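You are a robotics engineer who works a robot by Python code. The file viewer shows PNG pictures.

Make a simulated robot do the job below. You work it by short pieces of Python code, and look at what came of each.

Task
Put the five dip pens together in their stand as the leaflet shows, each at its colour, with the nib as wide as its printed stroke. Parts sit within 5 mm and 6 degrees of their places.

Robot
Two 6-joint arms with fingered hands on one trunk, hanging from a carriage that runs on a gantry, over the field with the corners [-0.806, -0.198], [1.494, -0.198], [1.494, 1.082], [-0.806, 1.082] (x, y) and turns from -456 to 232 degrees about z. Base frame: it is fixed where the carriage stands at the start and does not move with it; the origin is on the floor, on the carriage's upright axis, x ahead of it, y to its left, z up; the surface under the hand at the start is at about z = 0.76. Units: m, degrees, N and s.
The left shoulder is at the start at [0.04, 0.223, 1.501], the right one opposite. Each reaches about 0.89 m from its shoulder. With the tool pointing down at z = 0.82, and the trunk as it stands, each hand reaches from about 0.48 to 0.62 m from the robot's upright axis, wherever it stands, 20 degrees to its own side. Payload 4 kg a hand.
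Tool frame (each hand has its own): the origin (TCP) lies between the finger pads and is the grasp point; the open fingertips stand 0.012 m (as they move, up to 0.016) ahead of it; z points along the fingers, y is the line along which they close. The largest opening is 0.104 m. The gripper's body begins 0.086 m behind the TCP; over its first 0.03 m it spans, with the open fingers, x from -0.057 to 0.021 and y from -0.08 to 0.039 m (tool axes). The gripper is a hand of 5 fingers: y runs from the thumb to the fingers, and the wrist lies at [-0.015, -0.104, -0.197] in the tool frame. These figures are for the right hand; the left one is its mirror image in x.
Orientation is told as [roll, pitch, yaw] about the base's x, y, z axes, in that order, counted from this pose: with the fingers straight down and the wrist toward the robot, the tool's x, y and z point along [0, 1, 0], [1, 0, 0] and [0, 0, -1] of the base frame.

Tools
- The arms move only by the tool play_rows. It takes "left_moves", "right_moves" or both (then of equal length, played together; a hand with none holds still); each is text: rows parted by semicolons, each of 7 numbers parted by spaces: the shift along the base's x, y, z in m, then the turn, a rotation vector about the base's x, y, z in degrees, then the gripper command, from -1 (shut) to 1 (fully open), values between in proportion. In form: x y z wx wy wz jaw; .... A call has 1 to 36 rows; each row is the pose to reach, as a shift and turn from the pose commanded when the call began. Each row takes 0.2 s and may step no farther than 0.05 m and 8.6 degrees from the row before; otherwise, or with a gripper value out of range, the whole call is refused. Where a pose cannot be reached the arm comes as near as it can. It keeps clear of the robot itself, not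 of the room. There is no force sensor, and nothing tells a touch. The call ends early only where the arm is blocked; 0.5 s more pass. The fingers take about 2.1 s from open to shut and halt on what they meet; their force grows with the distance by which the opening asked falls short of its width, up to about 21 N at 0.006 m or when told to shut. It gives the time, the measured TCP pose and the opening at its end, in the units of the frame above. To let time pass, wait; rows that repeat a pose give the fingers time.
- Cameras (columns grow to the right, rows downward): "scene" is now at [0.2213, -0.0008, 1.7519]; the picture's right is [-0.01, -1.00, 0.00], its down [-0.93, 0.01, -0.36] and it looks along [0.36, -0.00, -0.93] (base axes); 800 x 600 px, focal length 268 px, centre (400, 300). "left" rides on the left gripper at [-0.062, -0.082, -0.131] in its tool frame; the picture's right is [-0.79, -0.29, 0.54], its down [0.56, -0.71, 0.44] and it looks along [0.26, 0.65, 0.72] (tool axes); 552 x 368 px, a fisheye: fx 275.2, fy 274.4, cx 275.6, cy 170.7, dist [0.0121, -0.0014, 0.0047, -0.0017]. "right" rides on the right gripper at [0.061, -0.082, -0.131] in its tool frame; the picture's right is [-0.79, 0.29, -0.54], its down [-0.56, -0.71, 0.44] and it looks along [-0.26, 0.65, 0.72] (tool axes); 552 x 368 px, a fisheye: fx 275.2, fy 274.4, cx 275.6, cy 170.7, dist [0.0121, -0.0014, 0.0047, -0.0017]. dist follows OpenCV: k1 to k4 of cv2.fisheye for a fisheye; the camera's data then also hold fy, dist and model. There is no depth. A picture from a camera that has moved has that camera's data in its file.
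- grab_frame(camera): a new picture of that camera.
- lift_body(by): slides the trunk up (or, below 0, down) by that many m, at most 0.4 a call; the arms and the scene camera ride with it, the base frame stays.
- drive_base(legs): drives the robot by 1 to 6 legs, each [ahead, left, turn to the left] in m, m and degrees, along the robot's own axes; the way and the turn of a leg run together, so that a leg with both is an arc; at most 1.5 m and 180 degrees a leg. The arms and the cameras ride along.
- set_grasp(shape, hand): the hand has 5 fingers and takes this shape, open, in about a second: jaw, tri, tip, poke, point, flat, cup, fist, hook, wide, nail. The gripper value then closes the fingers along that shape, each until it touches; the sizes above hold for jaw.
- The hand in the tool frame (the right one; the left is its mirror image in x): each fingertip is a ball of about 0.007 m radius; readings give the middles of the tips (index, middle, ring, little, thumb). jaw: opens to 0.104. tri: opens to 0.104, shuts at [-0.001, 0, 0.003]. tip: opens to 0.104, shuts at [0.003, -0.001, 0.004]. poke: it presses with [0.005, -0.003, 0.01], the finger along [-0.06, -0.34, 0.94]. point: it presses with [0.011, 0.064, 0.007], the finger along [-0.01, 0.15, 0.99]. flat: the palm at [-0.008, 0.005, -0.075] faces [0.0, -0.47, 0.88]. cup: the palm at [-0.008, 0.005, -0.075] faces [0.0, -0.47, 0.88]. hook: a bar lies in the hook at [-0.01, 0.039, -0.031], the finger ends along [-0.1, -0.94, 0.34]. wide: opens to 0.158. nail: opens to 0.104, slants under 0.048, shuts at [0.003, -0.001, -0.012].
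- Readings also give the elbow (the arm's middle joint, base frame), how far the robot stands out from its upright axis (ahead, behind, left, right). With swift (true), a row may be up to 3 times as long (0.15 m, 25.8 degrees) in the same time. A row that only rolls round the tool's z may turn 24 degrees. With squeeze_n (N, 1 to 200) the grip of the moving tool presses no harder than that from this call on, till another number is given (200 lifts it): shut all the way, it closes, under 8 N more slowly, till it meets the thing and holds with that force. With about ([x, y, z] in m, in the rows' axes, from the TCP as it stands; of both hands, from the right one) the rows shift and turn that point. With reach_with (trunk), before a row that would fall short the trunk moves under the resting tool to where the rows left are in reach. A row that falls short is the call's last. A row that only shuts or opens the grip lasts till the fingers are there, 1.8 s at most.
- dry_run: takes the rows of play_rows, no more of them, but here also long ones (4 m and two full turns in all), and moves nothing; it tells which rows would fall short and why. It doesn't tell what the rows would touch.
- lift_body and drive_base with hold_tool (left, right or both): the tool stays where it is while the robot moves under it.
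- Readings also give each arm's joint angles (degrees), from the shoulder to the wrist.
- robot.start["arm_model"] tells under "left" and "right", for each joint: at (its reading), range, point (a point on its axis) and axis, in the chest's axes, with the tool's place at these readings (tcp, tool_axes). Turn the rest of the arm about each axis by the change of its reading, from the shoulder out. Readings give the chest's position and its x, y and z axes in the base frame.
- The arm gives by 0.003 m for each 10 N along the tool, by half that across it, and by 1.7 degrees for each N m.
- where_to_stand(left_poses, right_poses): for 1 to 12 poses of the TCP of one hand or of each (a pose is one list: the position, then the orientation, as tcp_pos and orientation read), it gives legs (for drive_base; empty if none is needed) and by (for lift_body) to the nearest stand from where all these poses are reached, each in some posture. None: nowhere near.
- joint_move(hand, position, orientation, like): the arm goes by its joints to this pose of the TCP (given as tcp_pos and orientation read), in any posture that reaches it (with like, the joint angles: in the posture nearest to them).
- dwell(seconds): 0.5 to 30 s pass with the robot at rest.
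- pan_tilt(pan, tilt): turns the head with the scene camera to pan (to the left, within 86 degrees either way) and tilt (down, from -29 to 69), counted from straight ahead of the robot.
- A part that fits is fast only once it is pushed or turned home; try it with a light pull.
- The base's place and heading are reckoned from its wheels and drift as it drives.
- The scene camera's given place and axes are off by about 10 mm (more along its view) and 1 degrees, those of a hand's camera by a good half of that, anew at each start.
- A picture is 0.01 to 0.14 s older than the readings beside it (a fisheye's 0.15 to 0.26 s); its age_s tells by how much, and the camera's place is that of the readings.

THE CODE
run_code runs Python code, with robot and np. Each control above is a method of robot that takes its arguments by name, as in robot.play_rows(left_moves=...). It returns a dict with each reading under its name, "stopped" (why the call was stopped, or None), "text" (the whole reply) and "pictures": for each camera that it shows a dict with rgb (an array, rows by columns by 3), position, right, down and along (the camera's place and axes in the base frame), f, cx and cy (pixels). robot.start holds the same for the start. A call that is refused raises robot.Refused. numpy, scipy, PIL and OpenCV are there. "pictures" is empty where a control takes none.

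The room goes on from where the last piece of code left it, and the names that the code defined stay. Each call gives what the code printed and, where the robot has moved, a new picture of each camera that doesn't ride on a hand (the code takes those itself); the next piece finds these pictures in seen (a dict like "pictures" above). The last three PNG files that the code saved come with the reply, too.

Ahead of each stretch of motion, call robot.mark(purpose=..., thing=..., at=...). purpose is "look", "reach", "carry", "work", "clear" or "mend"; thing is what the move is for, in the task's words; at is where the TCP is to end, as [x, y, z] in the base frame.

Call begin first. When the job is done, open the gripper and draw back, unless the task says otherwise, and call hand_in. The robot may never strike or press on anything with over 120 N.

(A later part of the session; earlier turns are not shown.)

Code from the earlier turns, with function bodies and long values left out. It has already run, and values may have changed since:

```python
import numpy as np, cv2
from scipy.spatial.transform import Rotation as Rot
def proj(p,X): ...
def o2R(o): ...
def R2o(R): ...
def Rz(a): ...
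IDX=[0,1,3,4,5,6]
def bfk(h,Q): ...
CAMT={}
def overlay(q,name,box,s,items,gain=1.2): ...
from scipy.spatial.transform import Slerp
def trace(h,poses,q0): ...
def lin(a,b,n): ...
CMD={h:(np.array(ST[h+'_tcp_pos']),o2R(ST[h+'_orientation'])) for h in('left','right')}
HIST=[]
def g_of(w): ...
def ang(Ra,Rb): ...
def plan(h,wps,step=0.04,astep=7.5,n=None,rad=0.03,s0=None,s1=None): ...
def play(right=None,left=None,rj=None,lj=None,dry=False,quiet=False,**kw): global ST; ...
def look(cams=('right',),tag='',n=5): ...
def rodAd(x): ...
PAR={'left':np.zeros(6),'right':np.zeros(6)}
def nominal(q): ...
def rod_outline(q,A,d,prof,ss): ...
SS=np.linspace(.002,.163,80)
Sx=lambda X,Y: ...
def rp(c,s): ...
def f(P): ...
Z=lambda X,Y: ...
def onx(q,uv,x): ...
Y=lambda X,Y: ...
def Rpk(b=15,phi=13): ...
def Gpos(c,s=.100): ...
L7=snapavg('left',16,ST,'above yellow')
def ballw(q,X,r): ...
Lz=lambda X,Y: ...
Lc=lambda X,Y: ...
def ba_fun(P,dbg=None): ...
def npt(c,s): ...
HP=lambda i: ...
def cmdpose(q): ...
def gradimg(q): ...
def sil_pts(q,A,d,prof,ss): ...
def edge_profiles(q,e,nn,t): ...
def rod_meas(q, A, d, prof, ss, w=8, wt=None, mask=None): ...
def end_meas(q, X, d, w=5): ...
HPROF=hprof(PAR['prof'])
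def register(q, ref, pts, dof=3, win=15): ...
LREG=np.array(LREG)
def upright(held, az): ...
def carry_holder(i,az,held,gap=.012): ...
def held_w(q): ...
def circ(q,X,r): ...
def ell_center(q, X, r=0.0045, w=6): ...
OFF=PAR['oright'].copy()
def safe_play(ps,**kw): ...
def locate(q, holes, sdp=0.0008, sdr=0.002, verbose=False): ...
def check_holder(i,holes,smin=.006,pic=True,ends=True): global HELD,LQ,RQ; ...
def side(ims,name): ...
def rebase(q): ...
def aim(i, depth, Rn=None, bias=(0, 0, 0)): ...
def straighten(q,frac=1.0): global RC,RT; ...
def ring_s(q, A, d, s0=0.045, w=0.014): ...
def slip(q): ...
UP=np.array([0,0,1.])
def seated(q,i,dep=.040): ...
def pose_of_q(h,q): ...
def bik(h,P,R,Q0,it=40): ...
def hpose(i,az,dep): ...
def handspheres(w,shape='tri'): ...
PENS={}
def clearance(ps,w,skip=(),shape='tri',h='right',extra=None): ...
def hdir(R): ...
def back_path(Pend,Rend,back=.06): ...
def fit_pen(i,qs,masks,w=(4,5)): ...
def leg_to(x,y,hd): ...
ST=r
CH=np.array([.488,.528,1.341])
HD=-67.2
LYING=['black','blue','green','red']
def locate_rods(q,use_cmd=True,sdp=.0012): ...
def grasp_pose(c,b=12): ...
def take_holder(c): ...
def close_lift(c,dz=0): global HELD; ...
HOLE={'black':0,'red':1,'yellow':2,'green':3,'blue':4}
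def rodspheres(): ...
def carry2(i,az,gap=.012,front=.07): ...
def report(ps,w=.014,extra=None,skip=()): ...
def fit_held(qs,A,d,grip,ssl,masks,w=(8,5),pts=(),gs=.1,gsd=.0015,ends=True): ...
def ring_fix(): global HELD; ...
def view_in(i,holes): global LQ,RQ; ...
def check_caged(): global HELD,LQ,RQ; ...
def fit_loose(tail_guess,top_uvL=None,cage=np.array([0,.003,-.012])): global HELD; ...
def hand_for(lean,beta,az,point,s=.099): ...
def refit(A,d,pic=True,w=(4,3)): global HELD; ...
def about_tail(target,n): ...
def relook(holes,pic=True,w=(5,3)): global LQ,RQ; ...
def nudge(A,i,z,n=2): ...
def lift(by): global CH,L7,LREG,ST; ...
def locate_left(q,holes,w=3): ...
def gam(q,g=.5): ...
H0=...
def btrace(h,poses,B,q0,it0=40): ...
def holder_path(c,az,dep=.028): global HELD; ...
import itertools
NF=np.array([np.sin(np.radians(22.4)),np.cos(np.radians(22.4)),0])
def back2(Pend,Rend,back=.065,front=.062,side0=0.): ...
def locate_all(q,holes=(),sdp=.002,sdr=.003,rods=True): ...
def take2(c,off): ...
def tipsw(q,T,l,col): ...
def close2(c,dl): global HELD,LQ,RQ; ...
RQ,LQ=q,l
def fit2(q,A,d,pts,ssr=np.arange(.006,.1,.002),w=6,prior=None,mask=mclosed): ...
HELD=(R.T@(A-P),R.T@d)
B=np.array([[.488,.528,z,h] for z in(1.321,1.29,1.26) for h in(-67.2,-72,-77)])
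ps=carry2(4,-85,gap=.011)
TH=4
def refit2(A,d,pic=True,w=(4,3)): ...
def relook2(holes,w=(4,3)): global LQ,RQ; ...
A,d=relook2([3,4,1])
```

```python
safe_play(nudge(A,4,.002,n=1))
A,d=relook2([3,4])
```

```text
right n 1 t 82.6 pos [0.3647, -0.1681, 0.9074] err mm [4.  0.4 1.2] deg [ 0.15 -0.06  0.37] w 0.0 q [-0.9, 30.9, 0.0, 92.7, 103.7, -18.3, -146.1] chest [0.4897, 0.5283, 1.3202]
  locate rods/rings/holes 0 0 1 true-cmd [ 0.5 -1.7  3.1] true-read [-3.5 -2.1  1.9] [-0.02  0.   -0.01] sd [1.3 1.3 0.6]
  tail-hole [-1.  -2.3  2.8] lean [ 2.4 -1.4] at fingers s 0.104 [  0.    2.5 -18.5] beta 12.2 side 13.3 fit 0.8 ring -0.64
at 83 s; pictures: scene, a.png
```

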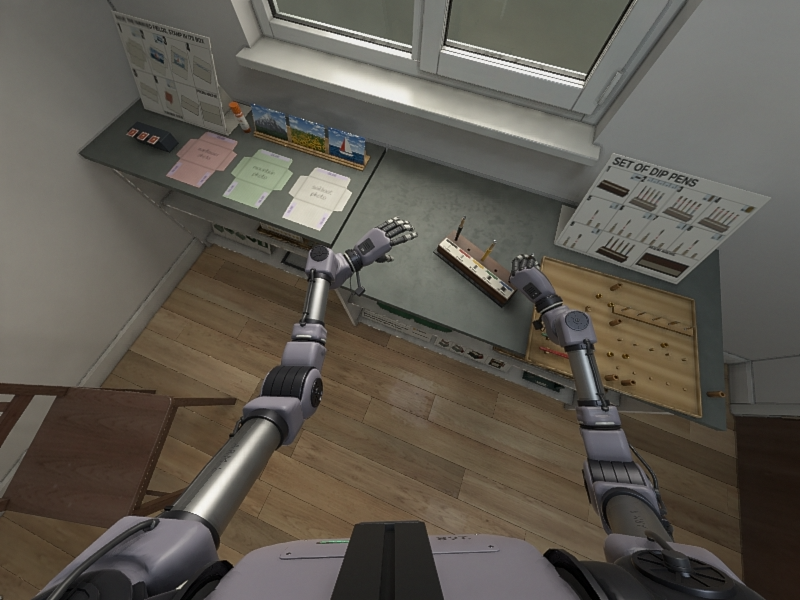

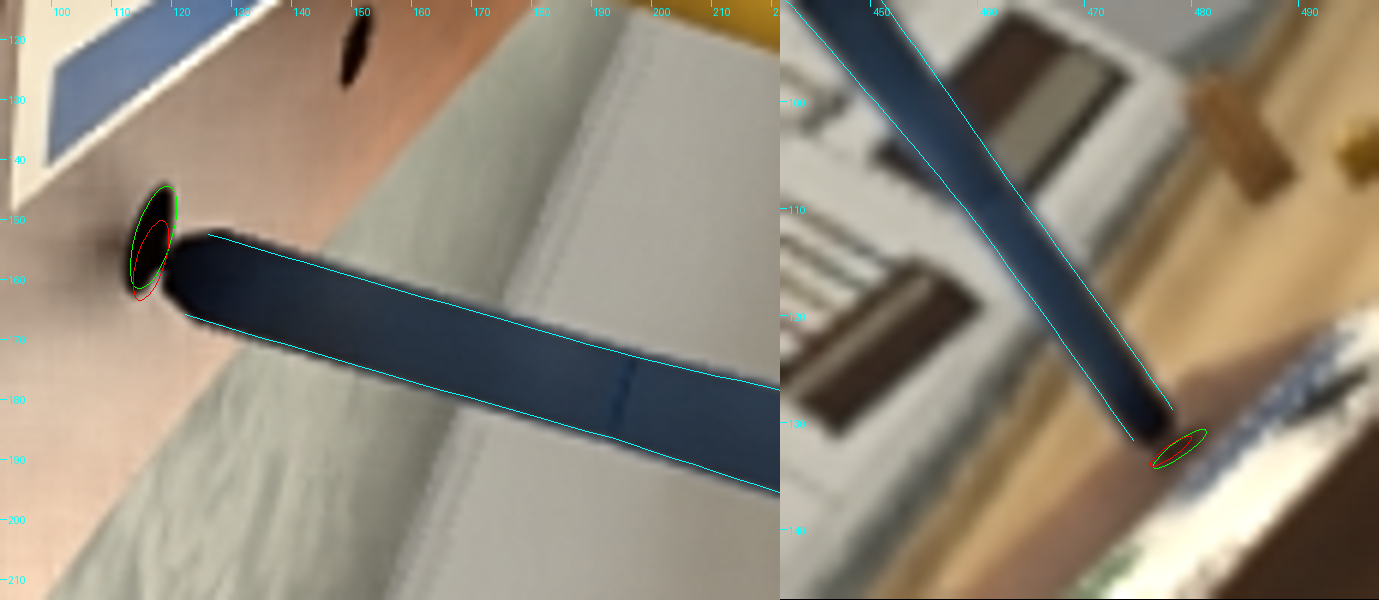

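```python
def jac(h,Q,hd=None):
    p_,r_,ax,pt=bfk(h,np.array(Q,float)[None]);J=np.concatenate([np.cross(ax,p_[:,None]-pt),ax],2)[0].T;C=Rz(HD if hd is None else hd)
    return np.vstack([C@J[:3],C@J[3:]])
prev=None
for cm,rd in HIST:
    if 'right_joint angles' not in rd: continue
    Q=np.array(rd['right_joint angles'])[IDX];hd=rd['robot x, y, heading'][2];J=jac('right',Q,hd);P,R=cm['right']
    e=np.r_[np.array(rd['right_tcp_pos'])-P,Rot.from_matrix(o2R(rd['right_orientation'])@R.T).as_rotvec()];dq=np.degrees(np.linalg.solve(J,e))
    st=''
    if prev is not None:
        m=np.r_[P-prev[0],Rot.from_matrix(R@prev[1].T).as_rotvec()]
        st=' move mm %s'%(m[:3]*1000).round(1)+(' dq %s'%np.degrees(np.linalg.solve(J,m)).round(1) if np.linalg.norm(m[:3])<.07 else '')
    print(rd['clock'],'e',(e[:3]*1000).round(1),'dq',dq.round(2),st);prev=(P,R)
```

```text
9.9 e [-1.1  0.  -1.2] dq [-0.08  0.05 -0.25  0.13  0.35 -0.16] 
11.5 e [ 0.6 -5.5 11.9] dq [-0.74  0.91  1.25 -2.03  1.09  1.84]  move mm [ -4.3   2.9 -67.7] dq [  4.9  -8.  -13.2  -0.1   8.1  -9.2]
13.2 e [ 0.2 -7.1 13.3] dq [-0.22  1.62  1.89  1.57 -1.19 -0.27]  move mm [0.4 1.5 1.1] dq [ -2.6  -3.2 -10.8 -45.8  18.5  38.6]
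14.4 e [-1.  -1.3  1. ] dq [ 0.01  0.37  0.1   0.69 -0.18 -0.01]  move mm [ 0.  0. 28.] dq [-2.6  3.6  6.   1.4 -4.   2.3]
16.6 e [-1.2  1.8  0.1] dq [-0.73  0.2   0.17 -0.71  0.84  0.76]  move mm [-0.1 -3.5 28.6] dq [  3.2   9.2   6.   20.2 -16.8  -2.1]
18.2 e [ 1.1 -0.3 -1.6] dq [ 0.3  -0.45 -0.33 -0.33  0.03 -0.3 ]  move mm [  3.1   3.  -53.1] dq [  4.5  -5.3 -10.2   6.9   6.6 -16.6]
20.1 e [ 1.2 -0.1 -1.6] dq [ 0.28 -0.51 -0.3  -0.5  -0.   -0.12]  move mm [0. 0. 0.] dq [-0.  0.  0. -0. -0.  0.]
21.2 e [-1.4  1.   0.7] dq [-0.41  0.2   0.25 -0.53  0.06  0.62]  move mm [ 0.  0. 40.] dq [-3.8  6.7  7.   0.  -2.8  7.7]
24.9 e [-22.9   1.   14.6] dq [-1.49  0.74  4.26 -5.9  -2.5  11.55]  move mm [332.9 -21.5  98.7]
26.2 e [-0.8  2.5  1.1] dq [-0.42 -0.22  0.62 -0.29 -0.19  0.08]  move mm [ 3.  -2.6 -8.9] dq [ 2.4  6.8 -0.2 12.  -9.9 -3.5]
27.8 e [ 2.1  2.9 -0.8] dq [-0.22 -0.45  0.07  0.06  0.11 -0.48]  move mm [  0.5  -0.4 -27.4] dq [ 0.5  0.7 -4.6  3.6  2.9 -3.4]
29.1 e [-0.1 -2.2  0.3] dq [ 0.24  0.28 -0.29  0.63  0.18 -0.47]  move mm [  0.   0. -20.] dq [ 0.4  0.6 -3.5  4.1  2.5 -4. ]
29.8 e [ 1.  -2.8  3.8] dq [ 0.32 -0.04  0.08 -0.37  0.03  0.26]  move mm [ 0.  0. -6.] dq [ 0.1  0.2 -1.1  1.3  0.7 -1.2]
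31.3 e [ 0.7  0.6 -1.8] dq [ 0.04 -0.05 -0.26  0.2   0.03 -0.2 ]  move mm [ 0.  0. 11.] dq [-0.2 -0.3  1.9 -2.1 -1.4  2.1]
34.0 e [ 0.5  2.6 -2.9] dq [-0.23 -0.09 -0.09  0.42 -0.12 -0.55]  move mm [-46.1  60.4  23.8]
38.0 e [ 2.2  2.5 -1.5] dq [ 0.05 -0.91  0.1  -0.6  -0.07 -0.14]  move mm [-291.8   11.5  -57.4]
44.4 e [-1.4 -0.8  0.1] dq [ 0.32  0.16 -0.52  0.87 -0.08 -0.96]  move mm [  0.   -0.5 -52.5] dq [  6.1  -6.6 -11.7  -3.3   3.2  -9.2]
46.0 e [-2.4 -0.8  1. ] dq [ 0.24  0.38 -0.48  1.27 -0.1  -1.06]  move mm [ 0.   0.  -1.2] dq [ 0.1 -0.1 -0.3  0.1  0.1 -0.3]
47.2 e [-2.1  0.7 -0.6] dq [-0.1   0.27 -0.29  0.93  0.22 -0.78]  move mm [ 0.  0. 40.] dq [-4.2  5.1  8.2 -0.5 -1.9  8.1]
51.6 e [-2.9 -1.2 -0.8] dq [ 0.02  0.35 -0.13  0.54  0.09  0.02]  move mm [ 440.5 -111.7   94.5]
53.7 e [ 1.7 -1.   1.4] dq [ 0.21 -0.33 -0.07 -1.24  0.32  1.06]  move mm [ -0.2   1.  -48.7] dq [  3.7   2.4 -13.4  27.    2.7 -28.1]
54.4 e [ 1.6 -1.  -0.6] dq [ 0.38 -0.23 -0.64 -0.16  0.41 -0.01]  move mm [-0.6 -0.4  4.7] dq [-0.3 -0.2  1.2 -2.3 -0.3  2.3]
56.0 e [ 2.7 -2.4  4.9] dq [ 0.3  -0.41  0.47 -2.48  0.18  2.33]  move mm [ -3.4 -15.4  -1.5] dq [  4.6   3.3  -9.2  21.3  -1.9 -15.7]
57.7 e [ 3.7 -0.4 -0.3] dq [ 0.39 -0.28 -0.65  0.42  0.3  -0.53]  move mm [-2.7  1.9 28.9] dq [ -1.9  -3.3   7.4 -26.8  -1.9  22.5]
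58.7 e [ 3.8 -0.5 -0.1] dq [ 0.41 -0.29 -0.65  0.37  0.29 -0.48]  move mm [0. 0. 0.] dq [-0.  0.  0. -0. -0.  0.]
60.2 e [ 2.5 -0.7  0. ] dq [ 0.36 -0.16 -0.54  0.12  0.14 -0.23]  move mm [-0.3  2.3 -1. ] dq [ 2.2 -0.1  0.  -9.  -8.5 14.3]
60.9 e [ 2.6 -1.   0.2] dq [ 0.42 -0.16 -0.61  0.13  0.14 -0.23]  move mm [0. 0. 0.] dq [-0.  0.  0. -0. -0.  0.]
62.0 e [ 3.8 -2.1  1.4] dq [ 0.7  -0.24 -0.85 -0.05  0.14 -0.12]  move mm [0. 0. 8.] dq [-0.2 -0.1  1.6 -1.6 -1.1  1.7]
64.2 e [ 1.7 -0.2  2.3] dq [ 0.01 -0.28  0.51 -1.75  0.    1.5 ]  move mm [ 1.5 -4.8 -0.4] dq [  3.7   8.7 -17.   80.9  -2.9 -70.6]
64.8 e [ 2.2 -0.8  1.1] dq [ 0.3  -0.18 -0.23 -0.46 -0.05  0.29]  move mm [ 1.3 -2.8 -2.2] dq [ 1.   0.2 -2.1  2.6 -0.2 -2.7]
66.1 e [ 2.3 -0.4  2.4] dq [ 0.06 -0.3   0.46 -1.52  0.11  1.36]  move mm [ 0.5 -0.6 -9. ] dq [ 1.3  0.5 -3.9  6.4 -0.7 -6.6]
68.8 e [3.4 1.4 1. ] dq [-0.15 -0.43  0.55 -1.33  0.19  1.04]  move mm [ -0.6  -0.4 -19.7] dq [  2.4   1.2  -8.   13.6  -1.6 -13.8]
73.1 e [ 4.8 -0.7  0.8] dq [ 0.51 -0.46  0.35 -0.34 -0.75  0.1 ]  move mm [-438.7  175.2  -42.6]
74.4 e [ 2.6 -0.6  1.4] dq [ 0.14 -0.07  0.34 -0.23 -0.42  0.29]  move mm [ -3.6   0.6 -51.2] dq [  6.2  -7.3 -10.3   2.6   1.1 -12.6]
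75.9 e [2.8 1.1 2.3] dq [-0.43  0.17  0.9  -0.49 -0.24  0.96]  move mm [ 0.  -1.  -2.8] dq [ 0.6 -0.5 -0.8  0.2 -0.1 -0.9]
77.1 e [ 4.3 -1.1 -1.9] dq [ 0.89 -0.95 -0.2  -0.44 -0.8  -0.52]  move mm [ 0.  0. 40.] dq [-5.3  7.3  6.9 -0.4  0.7  9.6]
81.4 e [1.8 4.  1.5] dq [-0.64 -0.    1.01 -0.79  0.19  0.98]  move mm [239.7 -90.2  98. ]
82.1 e [ 2.5 -0.   1.1] dq [ 0.14 -0.28  0.2  -1.01 -0.25  0.87]  move mm [ 1.8 -4.9 -7.9] dq [ 1.4 -0.6 -2.8  3.5 -1.1 -4.3]
82.6 e [4.  0.4 1.2] dq [ 0.15 -0.51  0.4  -1.99 -0.36  1.7 ]  move mm [-0.2  2.9 -3. ] dq [-0.4  0.1 -0.1  1.5  0.1 -1.5]
at 83 s; pictures: none, as the robot has not moved
```

```python
safe_play(nudge(A,4,.0008,n=1))
A,d=relook2([3,4])
```

```text
right n 1 t 83.1 pos [0.3639, -0.1661, 0.9067] err mm [2.2 0.1 2.5] deg [ 0.05 -0.07  0.25] w 0.0 q [-1.1, 30.9, 0.0, 92.8, 103.9, -18.2, -146.4] chest [0.4897, 0.5282, 1.3202]
  locate rods/rings/holes 0 0 1 true-cmd [-0.3 -1.   2. ] true-read [-2.6 -1.1 -0.6] [-0.01  0.01 -0.01] sd [1.1 1.2 0.5]
  tail-hole [-0.6  0.9 -0.3] lean [ 2.4 -1.6] at fingers s 0.104 [  0.    2.5 -18.1] beta 11.8 side 13.3 fit 0.87 ring -0.7
at 83 s; pictures: scene, a.png
```

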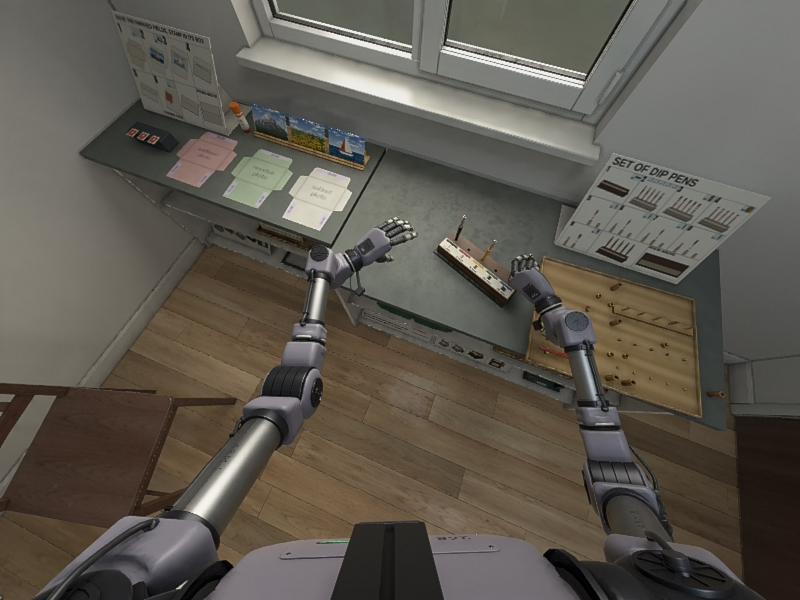

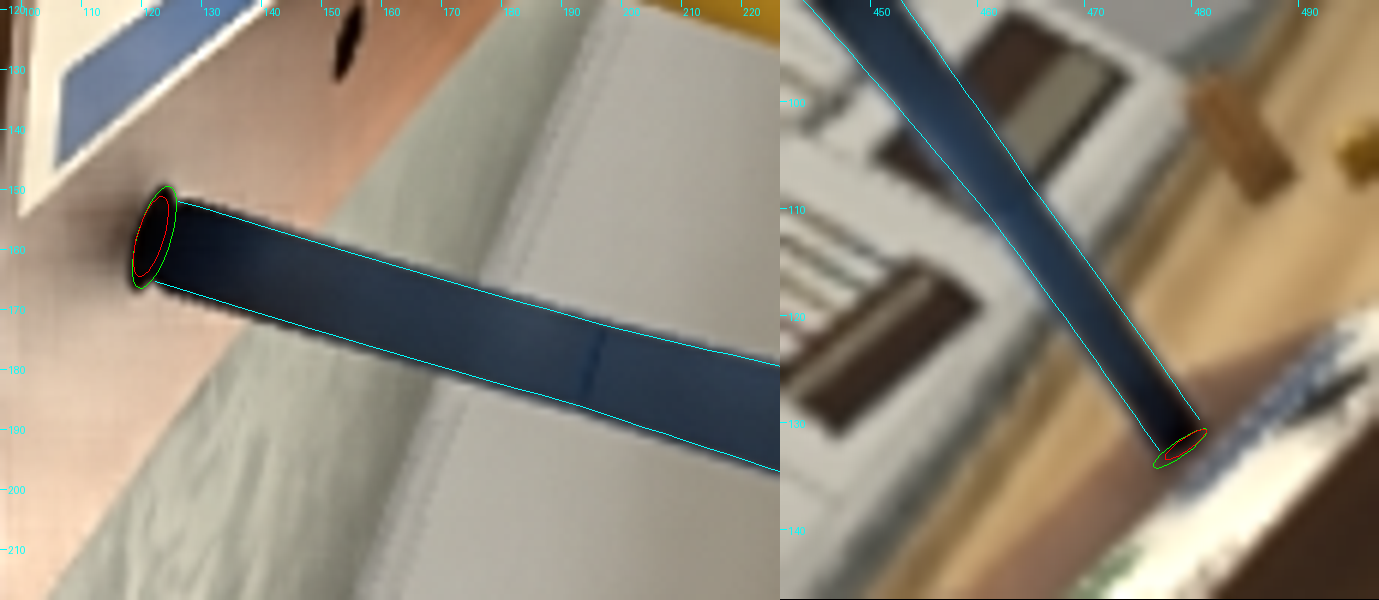

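```python
P0,Rc=CMD['right'];safe_play([(P0+[.0002,-.0003,-z],Rc) for z in(.003,.008)])
def check_in(holes):
    global RQ,LQ
    H=HELD;RQ,LQ=look(('right','left'),'holder in',5);locate_all(RQ,holes,rods=False,sdp=.0015,sdr=.002);register(LQ,L7,LREG);A,d=held_w(RQ);s_,v=ring_s(RQ,A,d,w=.012)
    print('  tail by hand',((A-HP(TH))*1000).round(1),'ring slid mm',round((s_-.0448)*1000,1),round(float(v),2))
    it=lambda q:[(l,'cyan') for l in rod_outline(q,A,d,HPROF,SS)]+[(circ(q,HP(TH),.005),'lime')]
    c=proj(LQ,HP(TH)+[0,0,.025])[0].astype(int);r=proj(RQ,HP(TH)+[0,0,.022])[0].astype(int)
    side([overlay(RQ,None,(r[0]-60,r[1]-50,r[0]+130,r[1]+50),4.5,it(RQ),1.6),overlay(LQ,None,(c[0]-28,c[1]-28,c[0]+28,c[1]+28),8,it(LQ),1.5)],'a.png');return A,d,s_-.0448
A,d,sl_=check_in([3,1])
```

```text
right n 2 t 83.9 pos [0.3634, -0.1671, 0.8965] err mm [ 1.5 -0.6  0.3] deg [ 0.05 -0.07  0.15] w 0.0 q [-0.6, 30.8, 0.0, 90.3, 109.4, -19.0, -152.1] chest [0.4896, 0.5281, 1.3202]
  locate rods/rings/holes 0 0 2 true-cmd [ 2.6 -2.8  1.1] true-read [ 1.1 -2.2  0.7] [ 0.01  0.05 -0.19] sd [1.5 1.6 0.7]
  tail by hand [ 2.6 -1.2 -9.2] ring slid mm -0.2 -0.62
at 84 s; pictures: scene, a.png
```

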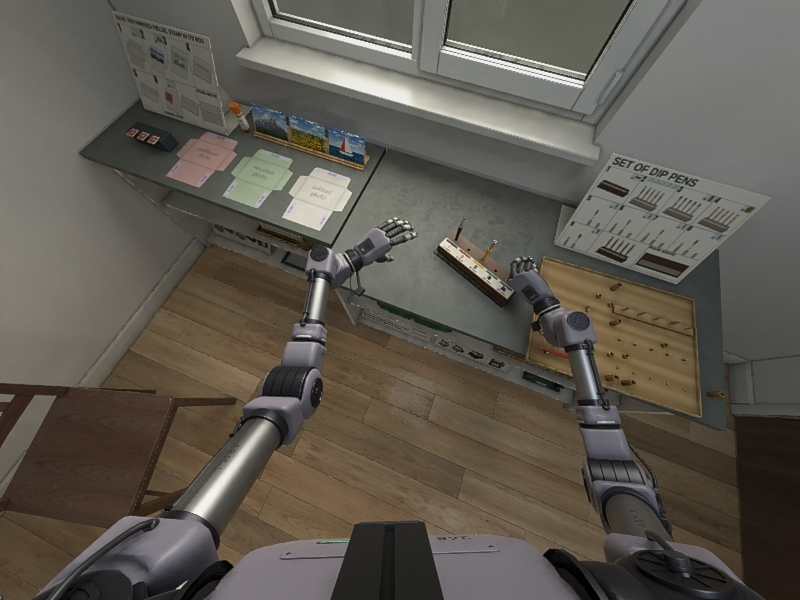

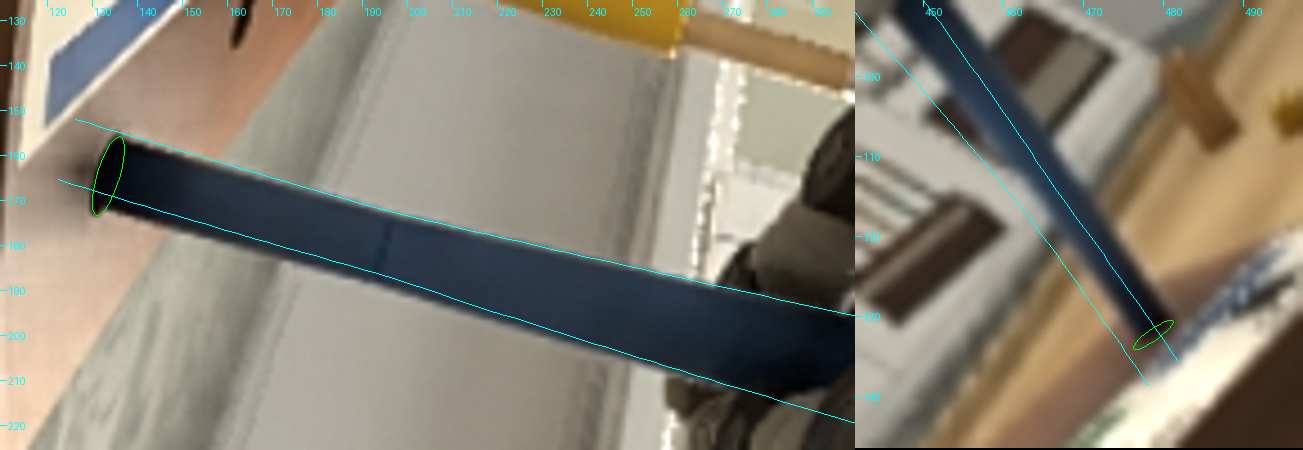

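```python
P0,Rc=CMD['right'];P1=P0+[-.002,.001,-.019]
safe_play([(P0+(P1-P0)*t,Rc) for t in(.3,.7,1)])
robot.mark(purpose="clear",thing="blue pen holder",at=list(P1))
play([(P1,Rc)],rj=g_of(.028))
def check_seat(i,holes):
    global RQ,LQ
    RQ,LQ=look(('right','left'),'released',6);locate_all(RQ,holes,rods=False,sdp=.0015,sdr=.002);register(LQ,L7,LREG)
    c=proj(LQ,HP(i)+[0,0,.04])[0].astype(int);r=proj(RQ,HP(i)+[0,0,.022])[0].astype(int);print('ring over rim mm',ring_s(RQ,HP(i)-[0,0,.04],UP,s0=.052,w=.011)[0]*1000-40)
    side([overlay(RQ,None,(r[0]-60,r[1]-50,r[0]+130,r[1]+60),4.5,seated(RQ,i),1.8),overlay(LQ,None,(c[0]-40,c[1]-45,c[0]+35,c[1]+35),6.2,seated(LQ,i),1.5)],'a.png')
check_seat(4,[3,1])
```

```text
right n 3 t 84.9 pos [0.3615, -0.1648, 0.8775] err mm [1.6 0.7 0.3] deg [ 0.15 -0.06  0.17] w 0.0 q [0.3, 30.6, 0.0, 85.4, 119.1, -21.1, -162.8] chest [0.4896, 0.5281, 1.3202]
right n 1 t 86.5 pos [0.3615, -0.1646, 0.8774] err mm [1.6 0.9 0.2] deg [ 0.05 -0.07  0.15] w 0.0257 q [0.3, 30.6, 0.0, 85.5, 118.8, -21.1, -162.5] chest [0.4897, 0.5281, 1.3202]
  locate rods/rings/holes 0 0 1 true-cmd [0.5 0.8 0.3] true-read [-1.1 -0.1  0. ] [0. 0. 0.] sd [1.5 1.5 1.5]
ring over rim mm 2.599999999999987
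at 87 s; pictures: scene, a.png
```

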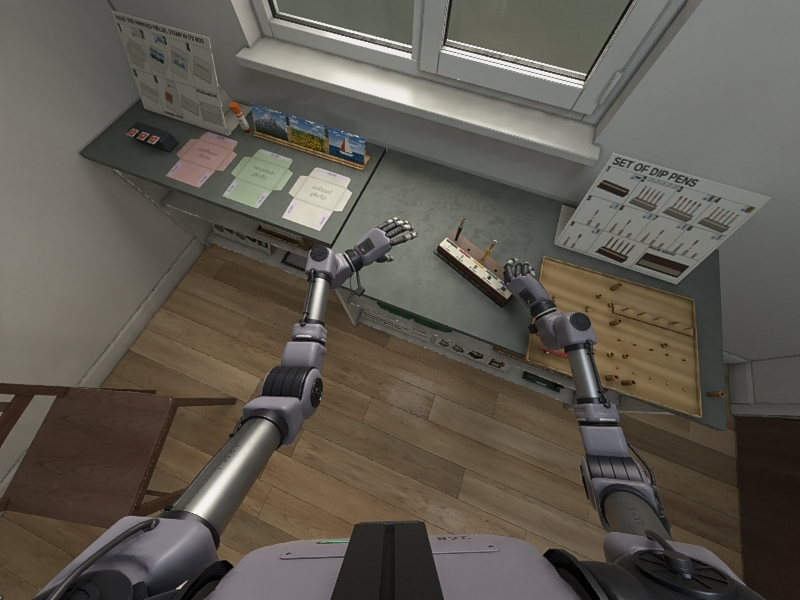

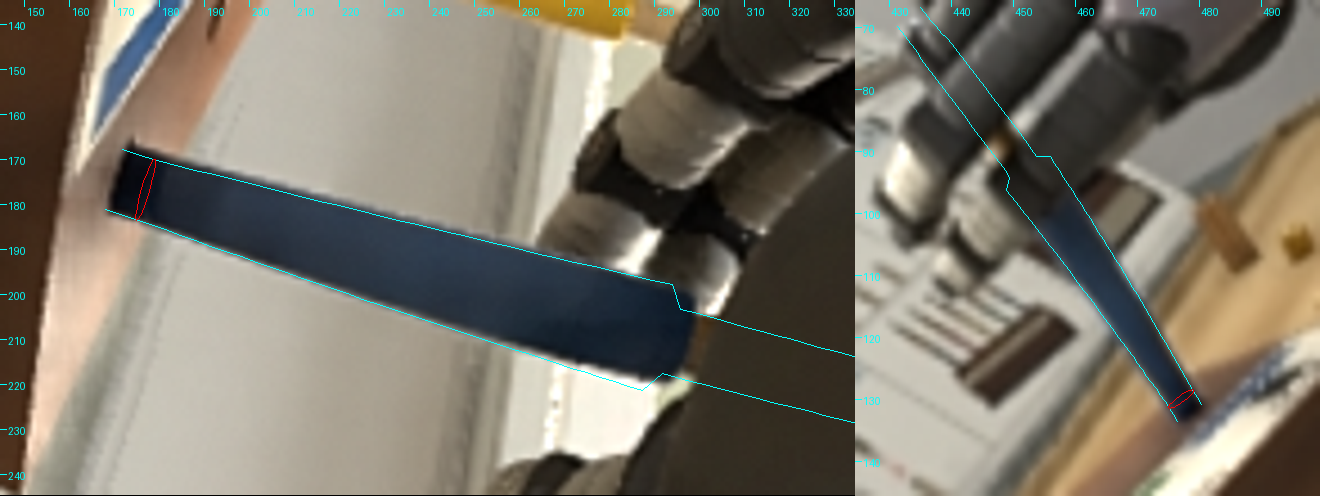

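```python
PENS[4]=PENS[2]
for cm,rd in HIST:
    if rd['clock'] in(18.2,20.1,21.2,24.9,27.8,29.1,29.8,44.4,46.0,47.2,51.6,53.7,74.4,75.9,77.1): print(rd['clock'],rd['right_gripper_width'],(np.array(rd['right_fingertips'])[[0,1,4]]*1000).round(1).tolist())
G,Rg=grasp_pose('green')
ps=back2(G-OFF+[0,0,.045],Rg,side0=.002)
print(clearance(ps,.034),clearance(ps,.034,skip=(4,)));report(ps,.034,skip=(4,))
for P,R in ps: print(P.round(3),R2o(R).round(0),'cam',(P+R@CAMT['right'][0]).round(3))
```

```text
18.2 0.028 [[7.4, 20.4, 5.0], [-10.5, 20.5, 3.9], [-0.8, -21.1, 3.5]]
20.1 0.0087 [[6.0, 10.0, 4.2], [-9.9, 10.6, 3.5], [0.4, -12.9, 1.8]]
21.2 0.008 [[6.0, 10.0, 4.2], [-9.9, 10.6, 3.5], [0.0, -12.8, 2.0]]
24.9 0.0083 [[6.0, 10.0, 4.2], [-9.8, 8.1, 2.7], [0.0, -12.8, 2.0]]
27.8 0.0087 [[6.0, 10.0, 4.2], [-9.8, 8.1, 2.7], [0.0, -12.8, 2.0]]
29.1 0.0083 [[6.5, 8.2, 2.8], [-10.5, 3.2, 0.1], [-0.2, -7.6, 1.0]]
29.8 0.0039 [[5.3, 6.1, 3.4], [-10.2, 0.5, 1.1], [-1.8, -7.7, 2.7]]
44.4 0.0254 [[7.0, 19.7, 3.4], [-10.2, 20.6, 4.0], [0.2, -21.1, 2.9]]
46.0 0.0086 [[6.1, 9.8, 3.4], [-10.0, 11.2, 4.3], [-0.7, -12.9, 3.8]]
47.2 0.0082 [[6.1, 9.8, 3.4], [-10.5, 9.4, 3.2], [-0.7, -12.9, 3.8]]
51.6 0.0082 [[6.1, 9.8, 3.4], [-10.5, 9.4, 3.2], [-0.7, -12.9, 3.8]]
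53.7 0.0017 [[6.6, 4.5, 3.6], [-9.5, 3.1, 0.5], [-1.7, -2.8, 1.0]]
74.4 0.0264 [[6.9, 20.1, 4.1], [-10.3, 20.3, 4.2], [0.3, -20.8, 3.7]]
75.9 0.0065 [[6.1, 9.3, 5.0], [-9.4, 8.3, 3.9], [0.4, -12.3, 3.4]]
77.1 0.0032 [[6.1, 3.8, 2.4], [-9.6, 2.7, 0.5], [-0.1, -3.9, -0.1]]
[  1.  10.  29.  30.  33.  38.  48.  61.  77.  91. 106. 122. 138. 156. 175. 194. 210. 221. 227.] [ 59.  73.  99. 112. 124. 138. 153. 169. 185. 200. 215. 232. 249. 267. 286. 305. 322. 333. 338.]
n 19 pens 59.0 left hand 263 margin 9.0 sv 0.9 maxdq 37.0 end [-33.  61.  98.  39. -24.  46.]
[ 0.36  -0.156  0.877] [-76. -11.   2.] cam [ 0.269 -0.008  0.832]
[ 0.359 -0.133  0.879] [-76. -11.   2.] cam [0.269 0.016 0.834]
[ 0.352 -0.101  0.89 ] [-73. -14.  -1.] cam [0.271 0.053 0.85 ]
[ 0.337 -0.095  0.895] [-68. -17.  -7.] cam [0.27  0.068 0.864]
[ 0.322 -0.091  0.9  ] [-62. -20. -12.] cam [0.268 0.079 0.879]
[ 0.307 -0.086  0.905] [-56. -22. -19.] cam [0.265 0.088 0.895]
[ 0.292 -0.081  0.909] [-49. -24. -25.] cam [0.262 0.095 0.913]
[ 0.276 -0.077  0.914] [-43. -24. -32.] cam [0.259 0.1   0.931]
[ 0.261 -0.072  0.918] [-36. -25. -38.] cam [0.254 0.104 0.95 ]
[ 0.245 -0.068  0.915] [-29. -24. -45.] cam [0.248 0.105 0.961]
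[ 0.229 -0.063  0.908] [-23. -23. -52.] cam [0.24  0.105 0.969]
[ 0.213 -0.058  0.901] [-17. -21. -58.] cam [0.231 0.103 0.978]
[ 0.197 -0.053  0.895] [-11. -18. -64.] cam [0.221 0.099 0.986]
[ 0.181 -0.048  0.888] [ -5. -15. -70.] cam [0.209 0.094 0.993]
[ 0.165 -0.044  0.881] [ -0. -12. -75.] cam [0.195 0.087 1.   ]
[ 0.148 -0.039  0.875] [  5.  -8. -79.] cam [0.179 0.079 1.006]
[ 0.134 -0.035  0.86 ] [  9.  -4. -83.] cam [0.164 0.071 1.001]
[ 0.125 -0.032  0.839] [ 11.  -1. -86.] cam [0.154 0.065 0.986]
[ 0.121 -0.031  0.828] [ 12.   0. -87.] cam [0.149 0.062 0.978]
at 87 s; pictures: none, as the robot has not moved
```

```python
HC=(np.array([.1,-.021,.003]),np.array([-.953,.222,-.206]))
def holder_path(c,az,H,dep=.028):
    global HELD
    sv_=(CMD['right'],HELD);G,Rg=grasp_pose(c);HELD=H;CMD['right']=(G+[0,0,.04],Rg)
    ps=carry2(HOLE[c],az);CMD['right'],HELD=sv_;Pe,Re=ps[-1]
    return [(G,Rg)]+ps+[(Pe-[0,0,.012+dep],Re)]
bases=np.array(list(itertools.product(np.arange(.46,.68,.035),np.arange(.46,.62,.035),[1.26,1.29,1.321,1.35],np.arange(-90,-60,5.))))
bases=np.vstack([bases,[.488,.528,1.321,-67.2]]);RES={}
for c in('green','red'):
    for nm,H,azs in(('tip',H0,(-95,-100)),('cage',HC,(-100,-108))):
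        for az in azs:
            M,SV,QS=btrace('right',holder_path(c,az,H),bases,[-20,50,90,45,-30,30])
            RES[c,nm,az]=(M.min(0),SV.min(0),np.abs(np.diff(QS,axis=0)).max((0,2)),QS[-1],QS[0])
for k in RES: print(k,[round(float(RES[k][i][-1]),1) for i in range(3)])
for combo in ([('green','tip',-95),('red','tip',-95)],[('green','tip',-100),('red','tip',-100)],[('green','tip',-95),('red','tip',-95),('green','cage',-100),('red','cage',-100)],[('green','cage',-108),('red','cage',-108)]):
    m=np.min([RES[k][0] for k in combo],0);s=np.min([RES[k][1] for k in combo],0);dq=np.max([RES[k][2] for k in combo],0)
    sc=np.minimum(m/12,s/3.0)-np.maximum(0,dq-22)/20
    print(combo)
    for j in np.argsort(-sc)[:5]: print('  ',bases[j].round(3),m[j].round(0),s[j].round(1),dq[j].round(0),[RES[k][3][j].round(0) for k in combo[-2:]])
```

```text
('green', 'tip', -95) [25.7, 3.4, 18.7]
('green', 'tip', -100) [17.8, 3.3, 18.8]
('green', 'cage', -100) [20.3, 1.2, 31.6]
('green', 'cage', -108) [-7.4, 0.8, 39.9]
('red', 'tip', -95) [4.6, 1.6, 35.5]
('red', 'tip', -100) [-1.0, 1.7, 35.1]
('red', 'cage', -100) [2.8, 0.8, 44.3]
('red', 'cage', -108) [-21.8, 1.4, 34.9]
[('green', 'tip', -95), ('red', 'tip', -95)]
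   [  0.67   0.53   1.26 -85.  ] 18.0 4.8 13.0 [array([  14.,   19.,   87.,   72.,  -36., -135.]), array([  23.,    4.,   79.,   57.,  -36., -135.])]
   [  0.635   0.565   1.26  -80.   ] 20.0 4.4 13.0 [array([  16.,   20.,   85.,   70.,  -32., -132.]), array([  26.,    5.,   74.,   56.,  -31., -133.])]
   [  0.67   0.53   1.29 -85.  ] 19.0 4.4 16.0 [array([  15.,   19.,   82.,   79.,  -35., -144.]), array([  23.,    4.,   73.,   64.,  -33., -143.])]
   [  0.67    0.495   1.29  -85.   ] 18.0 4.3 13.0 [array([   8.,   20.,   90.,   77.,  -33., -139.]), array([  16.,    4.,   83.,   60.,  -34., -138.])]
   [  0.67    0.565   1.26  -80.   ] 29.0 4.1 15.0 [array([  15.,   25.,   83.,   78.,  -32., -136.]), array([  25.,   10.,   74.,   62.,  -32., -135.])]
[('green', 'tip', -100), ('red', 'tip', -100)]
   [  0.67    0.565   1.26  -80.   ] 22.0 4.0 15.0 [array([  14.,   22.,   85.,   66.,  -28., -127.]), array([  24.,    7.,   75.,   51.,  -28., -127.])]
   [  0.6    0.6    1.26 -75.  ] 16.0 3.9 13.0 [array([  17.,   17.,   82.,   54.,  -25., -120.]), array([  29.,    4.,   68.,   44.,  -22., -123.])]
   [  0.635   0.6     1.26  -80.   ] 16.0 3.9 16.0 [array([  22.,   16.,   77.,   63.,  -29., -130.]), array([  32.,    3.,   63.,   53.,  -25., -133.])]
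   [  0.635   0.6     1.26  -75.   ] 24.0 3.7 14.0 [array([  16.,   22.,   82.,   62.,  -24., -123.]), array([  27.,    9.,   70.,   50.,  -23., -125.])]
   [  0.6     0.565   1.29  -75.   ] 14.0 3.6 14.0 [array([  10.,   17.,   86.,   56.,  -22., -122.]), array([  22.,    4.,   73.,   45.,  -21., -125.])]
[('green', 'tip', -95), ('red', 'tip', -95), ('green', 'cage', -100), ('red', 'cage', -100)]
   [  0.67   0.53   1.26 -85.  ] 14.0 3.1 16.0 [array([  16.,   18.,   82.,   86.,  -25., -140.]), array([  24.,    4.,   73.,   72.,  -24., -140.])]
   [  0.67    0.495   1.26  -85.   ] 13.0 3.1 17.0 [array([   9.,   19.,   90.,   82.,  -24., -134.]), array([  18.,    3.,   82.,   65.,  -24., -133.])]
   [  0.67    0.495   1.29  -85.   ] 14.0 2.8 18.0 [array([  10.,   19.,   84.,   95.,  -24., -147.]), array([  18.,    4.,   77.,   78.,  -23., -145.])]
   [  0.67    0.565   1.26  -85.   ] 16.0 2.8 18.0 [array([  23.,   17.,   71.,   91.,  -27., -147.]), array([  32.,    5.,   60.,   83.,  -24., -151.])]
   [  0.67   0.53   1.29 -85.  ] 16.0 2.7 18.0 [array([  17.,   18.,   75.,   98.,  -26., -153.]), array([  26.,    5.,   66.,   87.,  -23., -154.])]
[('green', 'cage', -108), ('red', 'cage', -108)]
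   [  0.67    0.565   1.26  -80.   ] 14.0 2.1 20.0 [array([  16.,   18.,   80.,   71.,  -14., -125.]), array([  26.,    5.,   69.,   60.,  -12., -128.])]
   [  0.67    0.565   1.26  -85.   ] 7.0 2.1 21.0 [array([  21.,   13.,   75.,   74.,  -18., -134.]), array([  31.,    1.,   63.,   69.,  -14., -140.])]
   [  0.635   0.565   1.26  -80.   ] 6.0 2.0 20.0 [array([  16.,   13.,   81.,   61.,  -14., -120.]), array([  27.,    1.,   67.,   54.,  -10., -125.])]
   [  0.67   0.53   1.29 -85.  ] 5.0 2.0 23.0 [array([  15.,   14.,   79.,   82.,  -17., -141.]), array([  24.,    1.,   68.,   74.,  -14., -145.])]
   [  0.67   0.53   1.29 -80.  ] 13.0 1.6 25.0 [array([  10.,   19.,   83.,   82.,  -11., -135.]), array([  20.,    5.,   74.,   66.,  -11., -134.])]
at 87 s; pictures: none, as the robot has not moved
```

```python
def back3(Pend,Rend,az=-95,back=.065,front=.062,side0=0.):
    P0,R0_=CMD['right'];Ru=upright(H0,az);sl=Slerp([0,1],Rot.from_matrix([Ru,Rend]));y=R0_[:,1]*[1,1,0]*side0
    w0=P0-hdir(R0_)*back+[0,0,.014]+y;W=[(P0-hdir(R0_)*back*.5+y,R0_),(w0,Slerp([0,1],Rot.from_matrix([R0_,Ru]))(.6).as_matrix())]
    w2=w0+(Pend-w0)*.93;w2[2]=.87
    w1=w0+(Pend-w0)*.42;w1[2]=.915
    if w1[0]>.33: w1=w1+NF*max(0,front-(w1-HP(2))@NF)
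    wa=w0+(w1-w0)*.3
    return plan('right',W+[(wa,sl(.08).as_matrix()),(w1,sl(.45).as_matrix()),(w2,sl(.93).as_matrix()),(Pend,Rend)],rad=.03,s0=.25)
for az in(-90,-95,-100):
    ps=back3(G-[.003,0,.001]+[0,0,.045],Rg,az,side0=.002);print(clearance(ps,.034)[:8]);report(ps,.034,skip=(4,))
```

```text
[ 1. 10. 29. 34. 37. 40. 47. 56.]
n 20 pens 59.0 left hand 262 margin 9.0 sv 1.6 maxdq 47.0 end [-33.  61.  97.  39. -23.  46.]
[ 1. 10. 28. 31. 34. 37. 43. 53.]
n 20 pens 59.0 left hand 262 margin 9.0 sv 1.6 maxdq 53.0 end [-33.  61.  97.  39. -23.  46.]
[ 1. 10. 25. 28. 31. 33. 39. 48.]
n 20 pens 59.0 left hand 261 margin 9.0 sv 1.5 maxdq 55.0 end [-33.  61.  97.  39. -23.  46.]
at 87 s; pictures: none, as the robot has not moved
```

```python
np.set_printoptions(linewidth=200)
ps=back3(G-[.003,0,.001]+[0,0,.045],Rg,-92,side0=.002);print(trace('right',ps,ST['right_joint angles']).round(0))
def fkw(h,Q):
    p_,r_,_,_=bfk(h,np.atleast_2d(Q));C=Rz(HD);return [(C@a+CH,C@b) for a,b in zip(p_,r_)]
def jpath(h,pre,Pend,Rend,qseed,n,lift_=0.0,bulge=(0,0,0)):
    # after the poses in pre, go on by even steps of the joints
    q0=trace(h,pre,ST[h+'_joint angles'])[-1,:6];q1=bik(h,(Rz(HD).T@(Pend-CH))[None],(Rz(HD).T@Rend)[None],np.array(qseed,float)[None],60)[0][0]
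    t=np.linspace(0,1,n+1)[1:];out=fkw(h,q0+np.outer(t,q1-q0))
    return [(P+np.array(bulge)*np.sin(np.pi*u),R) for (P,R),u in zip(out,t)]
P0,R0_=CMD['right'];pre=[(P0-hdir(R0_)*s+[0,0,z]+R0_[:,1]*[.002,.002,0],R0_) for s,z in((.01,0),(.033,.002),(.06,.012))]
jp=jpath('right',pre,G+[0,0,.07],Rg,[-33,61,97,39,-23,46],14)
for P,R in jp: print(P.round(3),R2o(R).round(0),'cam',(P+R@CAMT['right'][0]).round(3))
print(clearance(jp,.034))
```

```text
[[  -2.   31.   87.  120.  -20. -163.    0.    9.    2.   -1.]
 [  -6.   31.   94.  116.  -16. -159.    0.   13.    2.   -1.]
 [ -13.   25.  105.   65.  -12. -119.    0.   39.    2.   -1.]
 [ -16.   23.  107.   35.  -12.  -87.    0.   37.    3.   -1.]
 [ -17.   23.  107.   20.  -13.  -66.    0.   37.    4.   -1.]
 [ -18.   24.  108.    9.  -14.  -48.    0.   36.    4.   -1.]
 [ -19.   26.  108.    1.  -16.  -32.    0.   36.    4.   -1.]
 [ -20.   29.  109.   -3.  -20.  -19.    0.   35.    5.   -1.]
 [ -21.   32.  111.   -4.  -23.   -8.    0.   33.    5.   -1.]
 [ -22.   35.  112.   -4.  -27.    2.    0.   32.    5.   -1.]
 [ -24.   39.  112.   -4.  -28.   12.    0.   32.    5.   -1.]
 [ -26.   44.  111.   -3.  -29.   22.    0.   33.    5.   -1.]
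 [ -28.   48.  110.   -1.  -30.   32.    0.   34.    4.   -1.]
 [ -31.   53.  109.    2.  -29.   42.    0.   35.    4.   -1.]
 [ -34.   59.  108.    4.  -27.   52.    0.   32.    3.   -1.]
 [ -38.   64.  106.    6.  -24.   62.    0.   28.    2.   -1.]
 [ -42.   69.  103.    8.  -20.   73.    0.   24.    2.   -1.]
 [ -40.   68.  101.   20.  -19.   66.    0.   26.    2.   -1.]
 [ -35.   63.   99.   34.  -22.   51.    0.   31.    3.   -1.]
 [ -33.   61.   97.   39.  -23.   46.    0.   33.    4.   -1.]]
[ 0.334 -0.096  0.868] [-68. -14.   0.] cam [0.246 0.057 0.84 ]
[ 0.31  -0.086  0.85 ] [-59. -17.  -3.] cam [0.227 0.072 0.842]
[ 0.287 -0.075  0.836] [-50. -19.  -8.] cam [0.209 0.085 0.847]
[ 0.263 -0.065  0.825] [-40. -20. -14.] cam [0.192 0.097 0.856]
[ 0.24  -0.055  0.817] [-32. -20. -21.] cam [0.178 0.105 0.868]
[ 0.218 -0.046  0.813] [-23. -19. -28.] cam [0.166 0.111 0.882]
[ 0.197 -0.038  0.812] [-16. -17. -35.] cam [0.156 0.113 0.898]
[ 0.179 -0.032  0.813] [-10. -14. -43.] cam [0.149 0.113 0.914]
[ 0.162 -0.027  0.817] [ -4. -12. -50.] cam [0.145 0.109 0.931]
[ 0.149 -0.025  0.823] [  0.  -9. -58.] cam [0.142 0.103 0.947]
[ 0.137 -0.024  0.829] [  4.  -6. -65.] cam [0.142 0.095 0.963]
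[ 0.129 -0.024  0.837] [  7.  -4. -73.] cam [0.143 0.085 0.978]
[ 0.123 -0.027  0.845] [  9.  -2. -80.] cam [0.145 0.074 0.991]
[ 0.121 -0.03   0.853] [ 12.  -0. -87.] cam [0.148 0.063 1.004]
[ 30.  43.  57.  77.  98. 118. 138. 157. 175. 190. 202. 212. 221. 228.]
at 87 s; pictures: none, as the robot has not moved
```

```python
Gh=G+[-.002,0,.045]
jp=jpath('right',pre,Gh+[0,0,.03],Rg,[-33,61,97,39,-23,46],13,bulge=(0,0,.06))
ps=pre+jp[:-1]+[(Gh+[0,0,.018],Rg),(Gh,Rg)]
T=trace('right',ps,ST['right_joint angles']);print(T[:,:6].round(0),T[:,8].round(1));print(np.array([p[0] for p in ps]).round(3))
st=[(round(np.linalg.norm(a[0]-b[0]),3),round(ang(a[1],b[1]),1)) for a,b in zip([CMD['right']]+ps[:-1],ps)];print(st,clearance(ps,.034))
```

```text
[[  -2.   31.   87.  119.  -20. -163.]
 [  -6.   32.   92.  121.  -17. -164.]
 [ -11.   34.   99.  122.  -13. -162.]
 [ -15.   38.  103.  104.  -12. -134.]
 [ -19.   42.  105.   90.  -11. -108.]
 [ -23.   46.  107.   79.  -10.  -84.]
 [ -27.   52.  107.   69.   -9.  -62.]
 [ -32.   57.  107.   59.   -7.  -39.]
 [ -37.   63.  106.   45.   -5.  -14.]
 [ -41.   67.  103.   26.   -2.   17.]
 [ -44.   71.   96.   -6.    3.   61.]
 [ -46.   74.   93.  -12.    3.   77.]
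 [ -47.   76.   92.  -16.    2.   92.]
 [ -49.   78.   90.  -21.    1.  106.]
 [ -51.   79.   94.   -6.   -4.  100.]
 [ -39.   68.   99.   33.  -20.   58.]
 [ -33.   62.   97.   39.  -24.   46.]] [2.1 1.8 1.2 1.1 1.4 1.6 1.8 1.9 1.8 1.2 0.  0.  0.  0.  0.3 2.7 3.7]
[[ 0.361 -0.155  0.877]
 [ 0.359 -0.133  0.879]
 [ 0.357 -0.106  0.889]
 [ 0.329 -0.095  0.879]
 [ 0.3   -0.083  0.873]
 [ 0.271 -0.072  0.87 ]
 [ 0.244 -0.06   0.869]
 [ 0.217 -0.05   0.87 ]
 [ 0.193 -0.041  0.872]
 [ 0.171 -0.034  0.873]
 [ 0.153 -0.029  0.874]
 [ 0.139 -0.026  0.874]
 [ 0.128 -0.025  0.872]
 [ 0.121 -0.025  0.869]
 [ 0.118 -0.027  0.864]
 [ 0.119 -0.03   0.846]
 [ 0.119 -0.03   0.828]]
[(np.float64(0.01), np.float64(0.0)), (np.float64(0.023), np.float64(0.0)), (np.float64(0.029), np.float64(0.0)), (np.float64(0.031), np.float64(10.1)), (np.float64(0.032), np.float64(10.1)), (np.float64(0.031), np.float64(10.0)), (np.float64(0.03), np.float64(9.9)), (np.float64(0.028), np.float64(9.8)), (np.float64(0.026), np.float64(9.6)), (np.float64(0.023), np.float64(9.4)), (np.float64(0.019), np.float64(9.2)), (np.float64(0.015), np.float64(9.0)), (np.float64(0.011), np.float64(8.7)), (np.float64(0.008), np.float64(8.5)), (np.float64(0.006), np.float64(8.3)), (np.float64(0.018), np.float64(8.0)), (np.float64(0.018), np.float64(0.0))] [  1.   9.  28.  31.  47.  67.  92. 118. 141. 163. 183. 199. 211. 220. 225. 229. 229.]
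at 87 s; pictures: none, as the robot has not moved
```

```python
def refine(ps,h='right',lim=24):
    T=trace(h,[CMD[h]]+ps,ST[h+'_joint angles'])[:,:6];out=[];prev=CMD[h]
    for k,p in enumerate(ps):
        m=int(np.ceil(np.abs(T[k+1]-T[k]).max()/lim));out+=lin(prev,p,m) if m>1 else [p];prev=p
    return out
def back3(Pend,Rend,az=-92,back=.065,front=.062,side0=0.,z1=.905,z2=.852):
    P0,R0_=CMD['right'];Ru=upright(H0,az);sl=Slerp([0,1],Rot.from_matrix([Ru,Rend]));y=R0_[:,1]*[1,1,0]*side0
    w0=P0-hdir(R0_)*back+[0,0,.012]+y;W=[(P0-hdir(R0_)*back*.5+y,R0_),(w0,Slerp([0,1],Rot.from_matrix([R0_,Ru]))(.6).as_matrix())]
    w2=w0+(Pend-w0)*.93;w2[2]=z2
    w1=w0+(Pend-w0)*.42;w1[2]=z1
    if w1[0]>.33: w1=w1+NF*max(0,front-(w1-HP(2))@NF)
    wa=w0+(w1-w0)*.3
    return refine(plan('right',W+[(wa,sl(.08).as_matrix()),(w1,sl(.45).as_matrix()),(w2,sl(.93).as_matrix()),(Pend,Rend)],rad=.03,s0=.25))
Gh=G+[-.002,0,.042];ps=back3(Gh,Rg,side0=.002);report(ps,.034,skip=(4,));print(clearance(ps,.034)[:6])
low=min((P+handspheres(.03)[:,:3]@R.T)[:,2].min() for P,R in ps);print('lowest',low)
n=len(ps);rj=[g_of(.034)]*5+list(np.linspace(g_of(.034),g_of(.026),n-5))
robot.mark(purpose="reach",thing="green pen holder",at=list(G));safe_play(ps,rj=rj)
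RQ,LQ=look(('right','left'),'above green',6);register(LQ,L7,LREG);locate_all(RQ,[3])
it=sum([[(l,'cyan') for l in rod_outline(RQ,*rodAd(PAR['n'+c]),HPROF,SS)] for c in LYING],[])
side([overlay(RQ,None,(40,0,400,368),1.9,it+seated(RQ,4),1.2),overlay(LQ,None,(300,40,552,250),3.3,seated(LQ,0)+seated(LQ,2)+seated(LQ,4),1.4)],'a.png')
```

```text
n 23 pens 59.0 left hand 262 margin 9.0 sv 1.4 maxdq 21.0 end [-33.  61.  97.  39. -24.  45.]
[ 1. 10. 13. 21. 29. 29.]
lowest 0.8193269677988078
right n 23 t 91.5 pos [0.1222, -0.0304, 0.8267] err mm [ 3.6 -0.3  1.4] deg [-0.19 -0.11  0.1 ] w 0.0253 q [-32.7, 60.6, 0.0, 97.5, 38.8, -24.0, 45.1] chest [0.4897, 0.5281, 1.3202]
  locate rods/rings/holes 2 2 1 true-cmd [5.9 0.9 4.2] true-read [2.3 1.2 2.8] [0.03 0.1  0.11] sd [0.3 0.3 0.8]
at 92 s; pictures: scene, a.png
```

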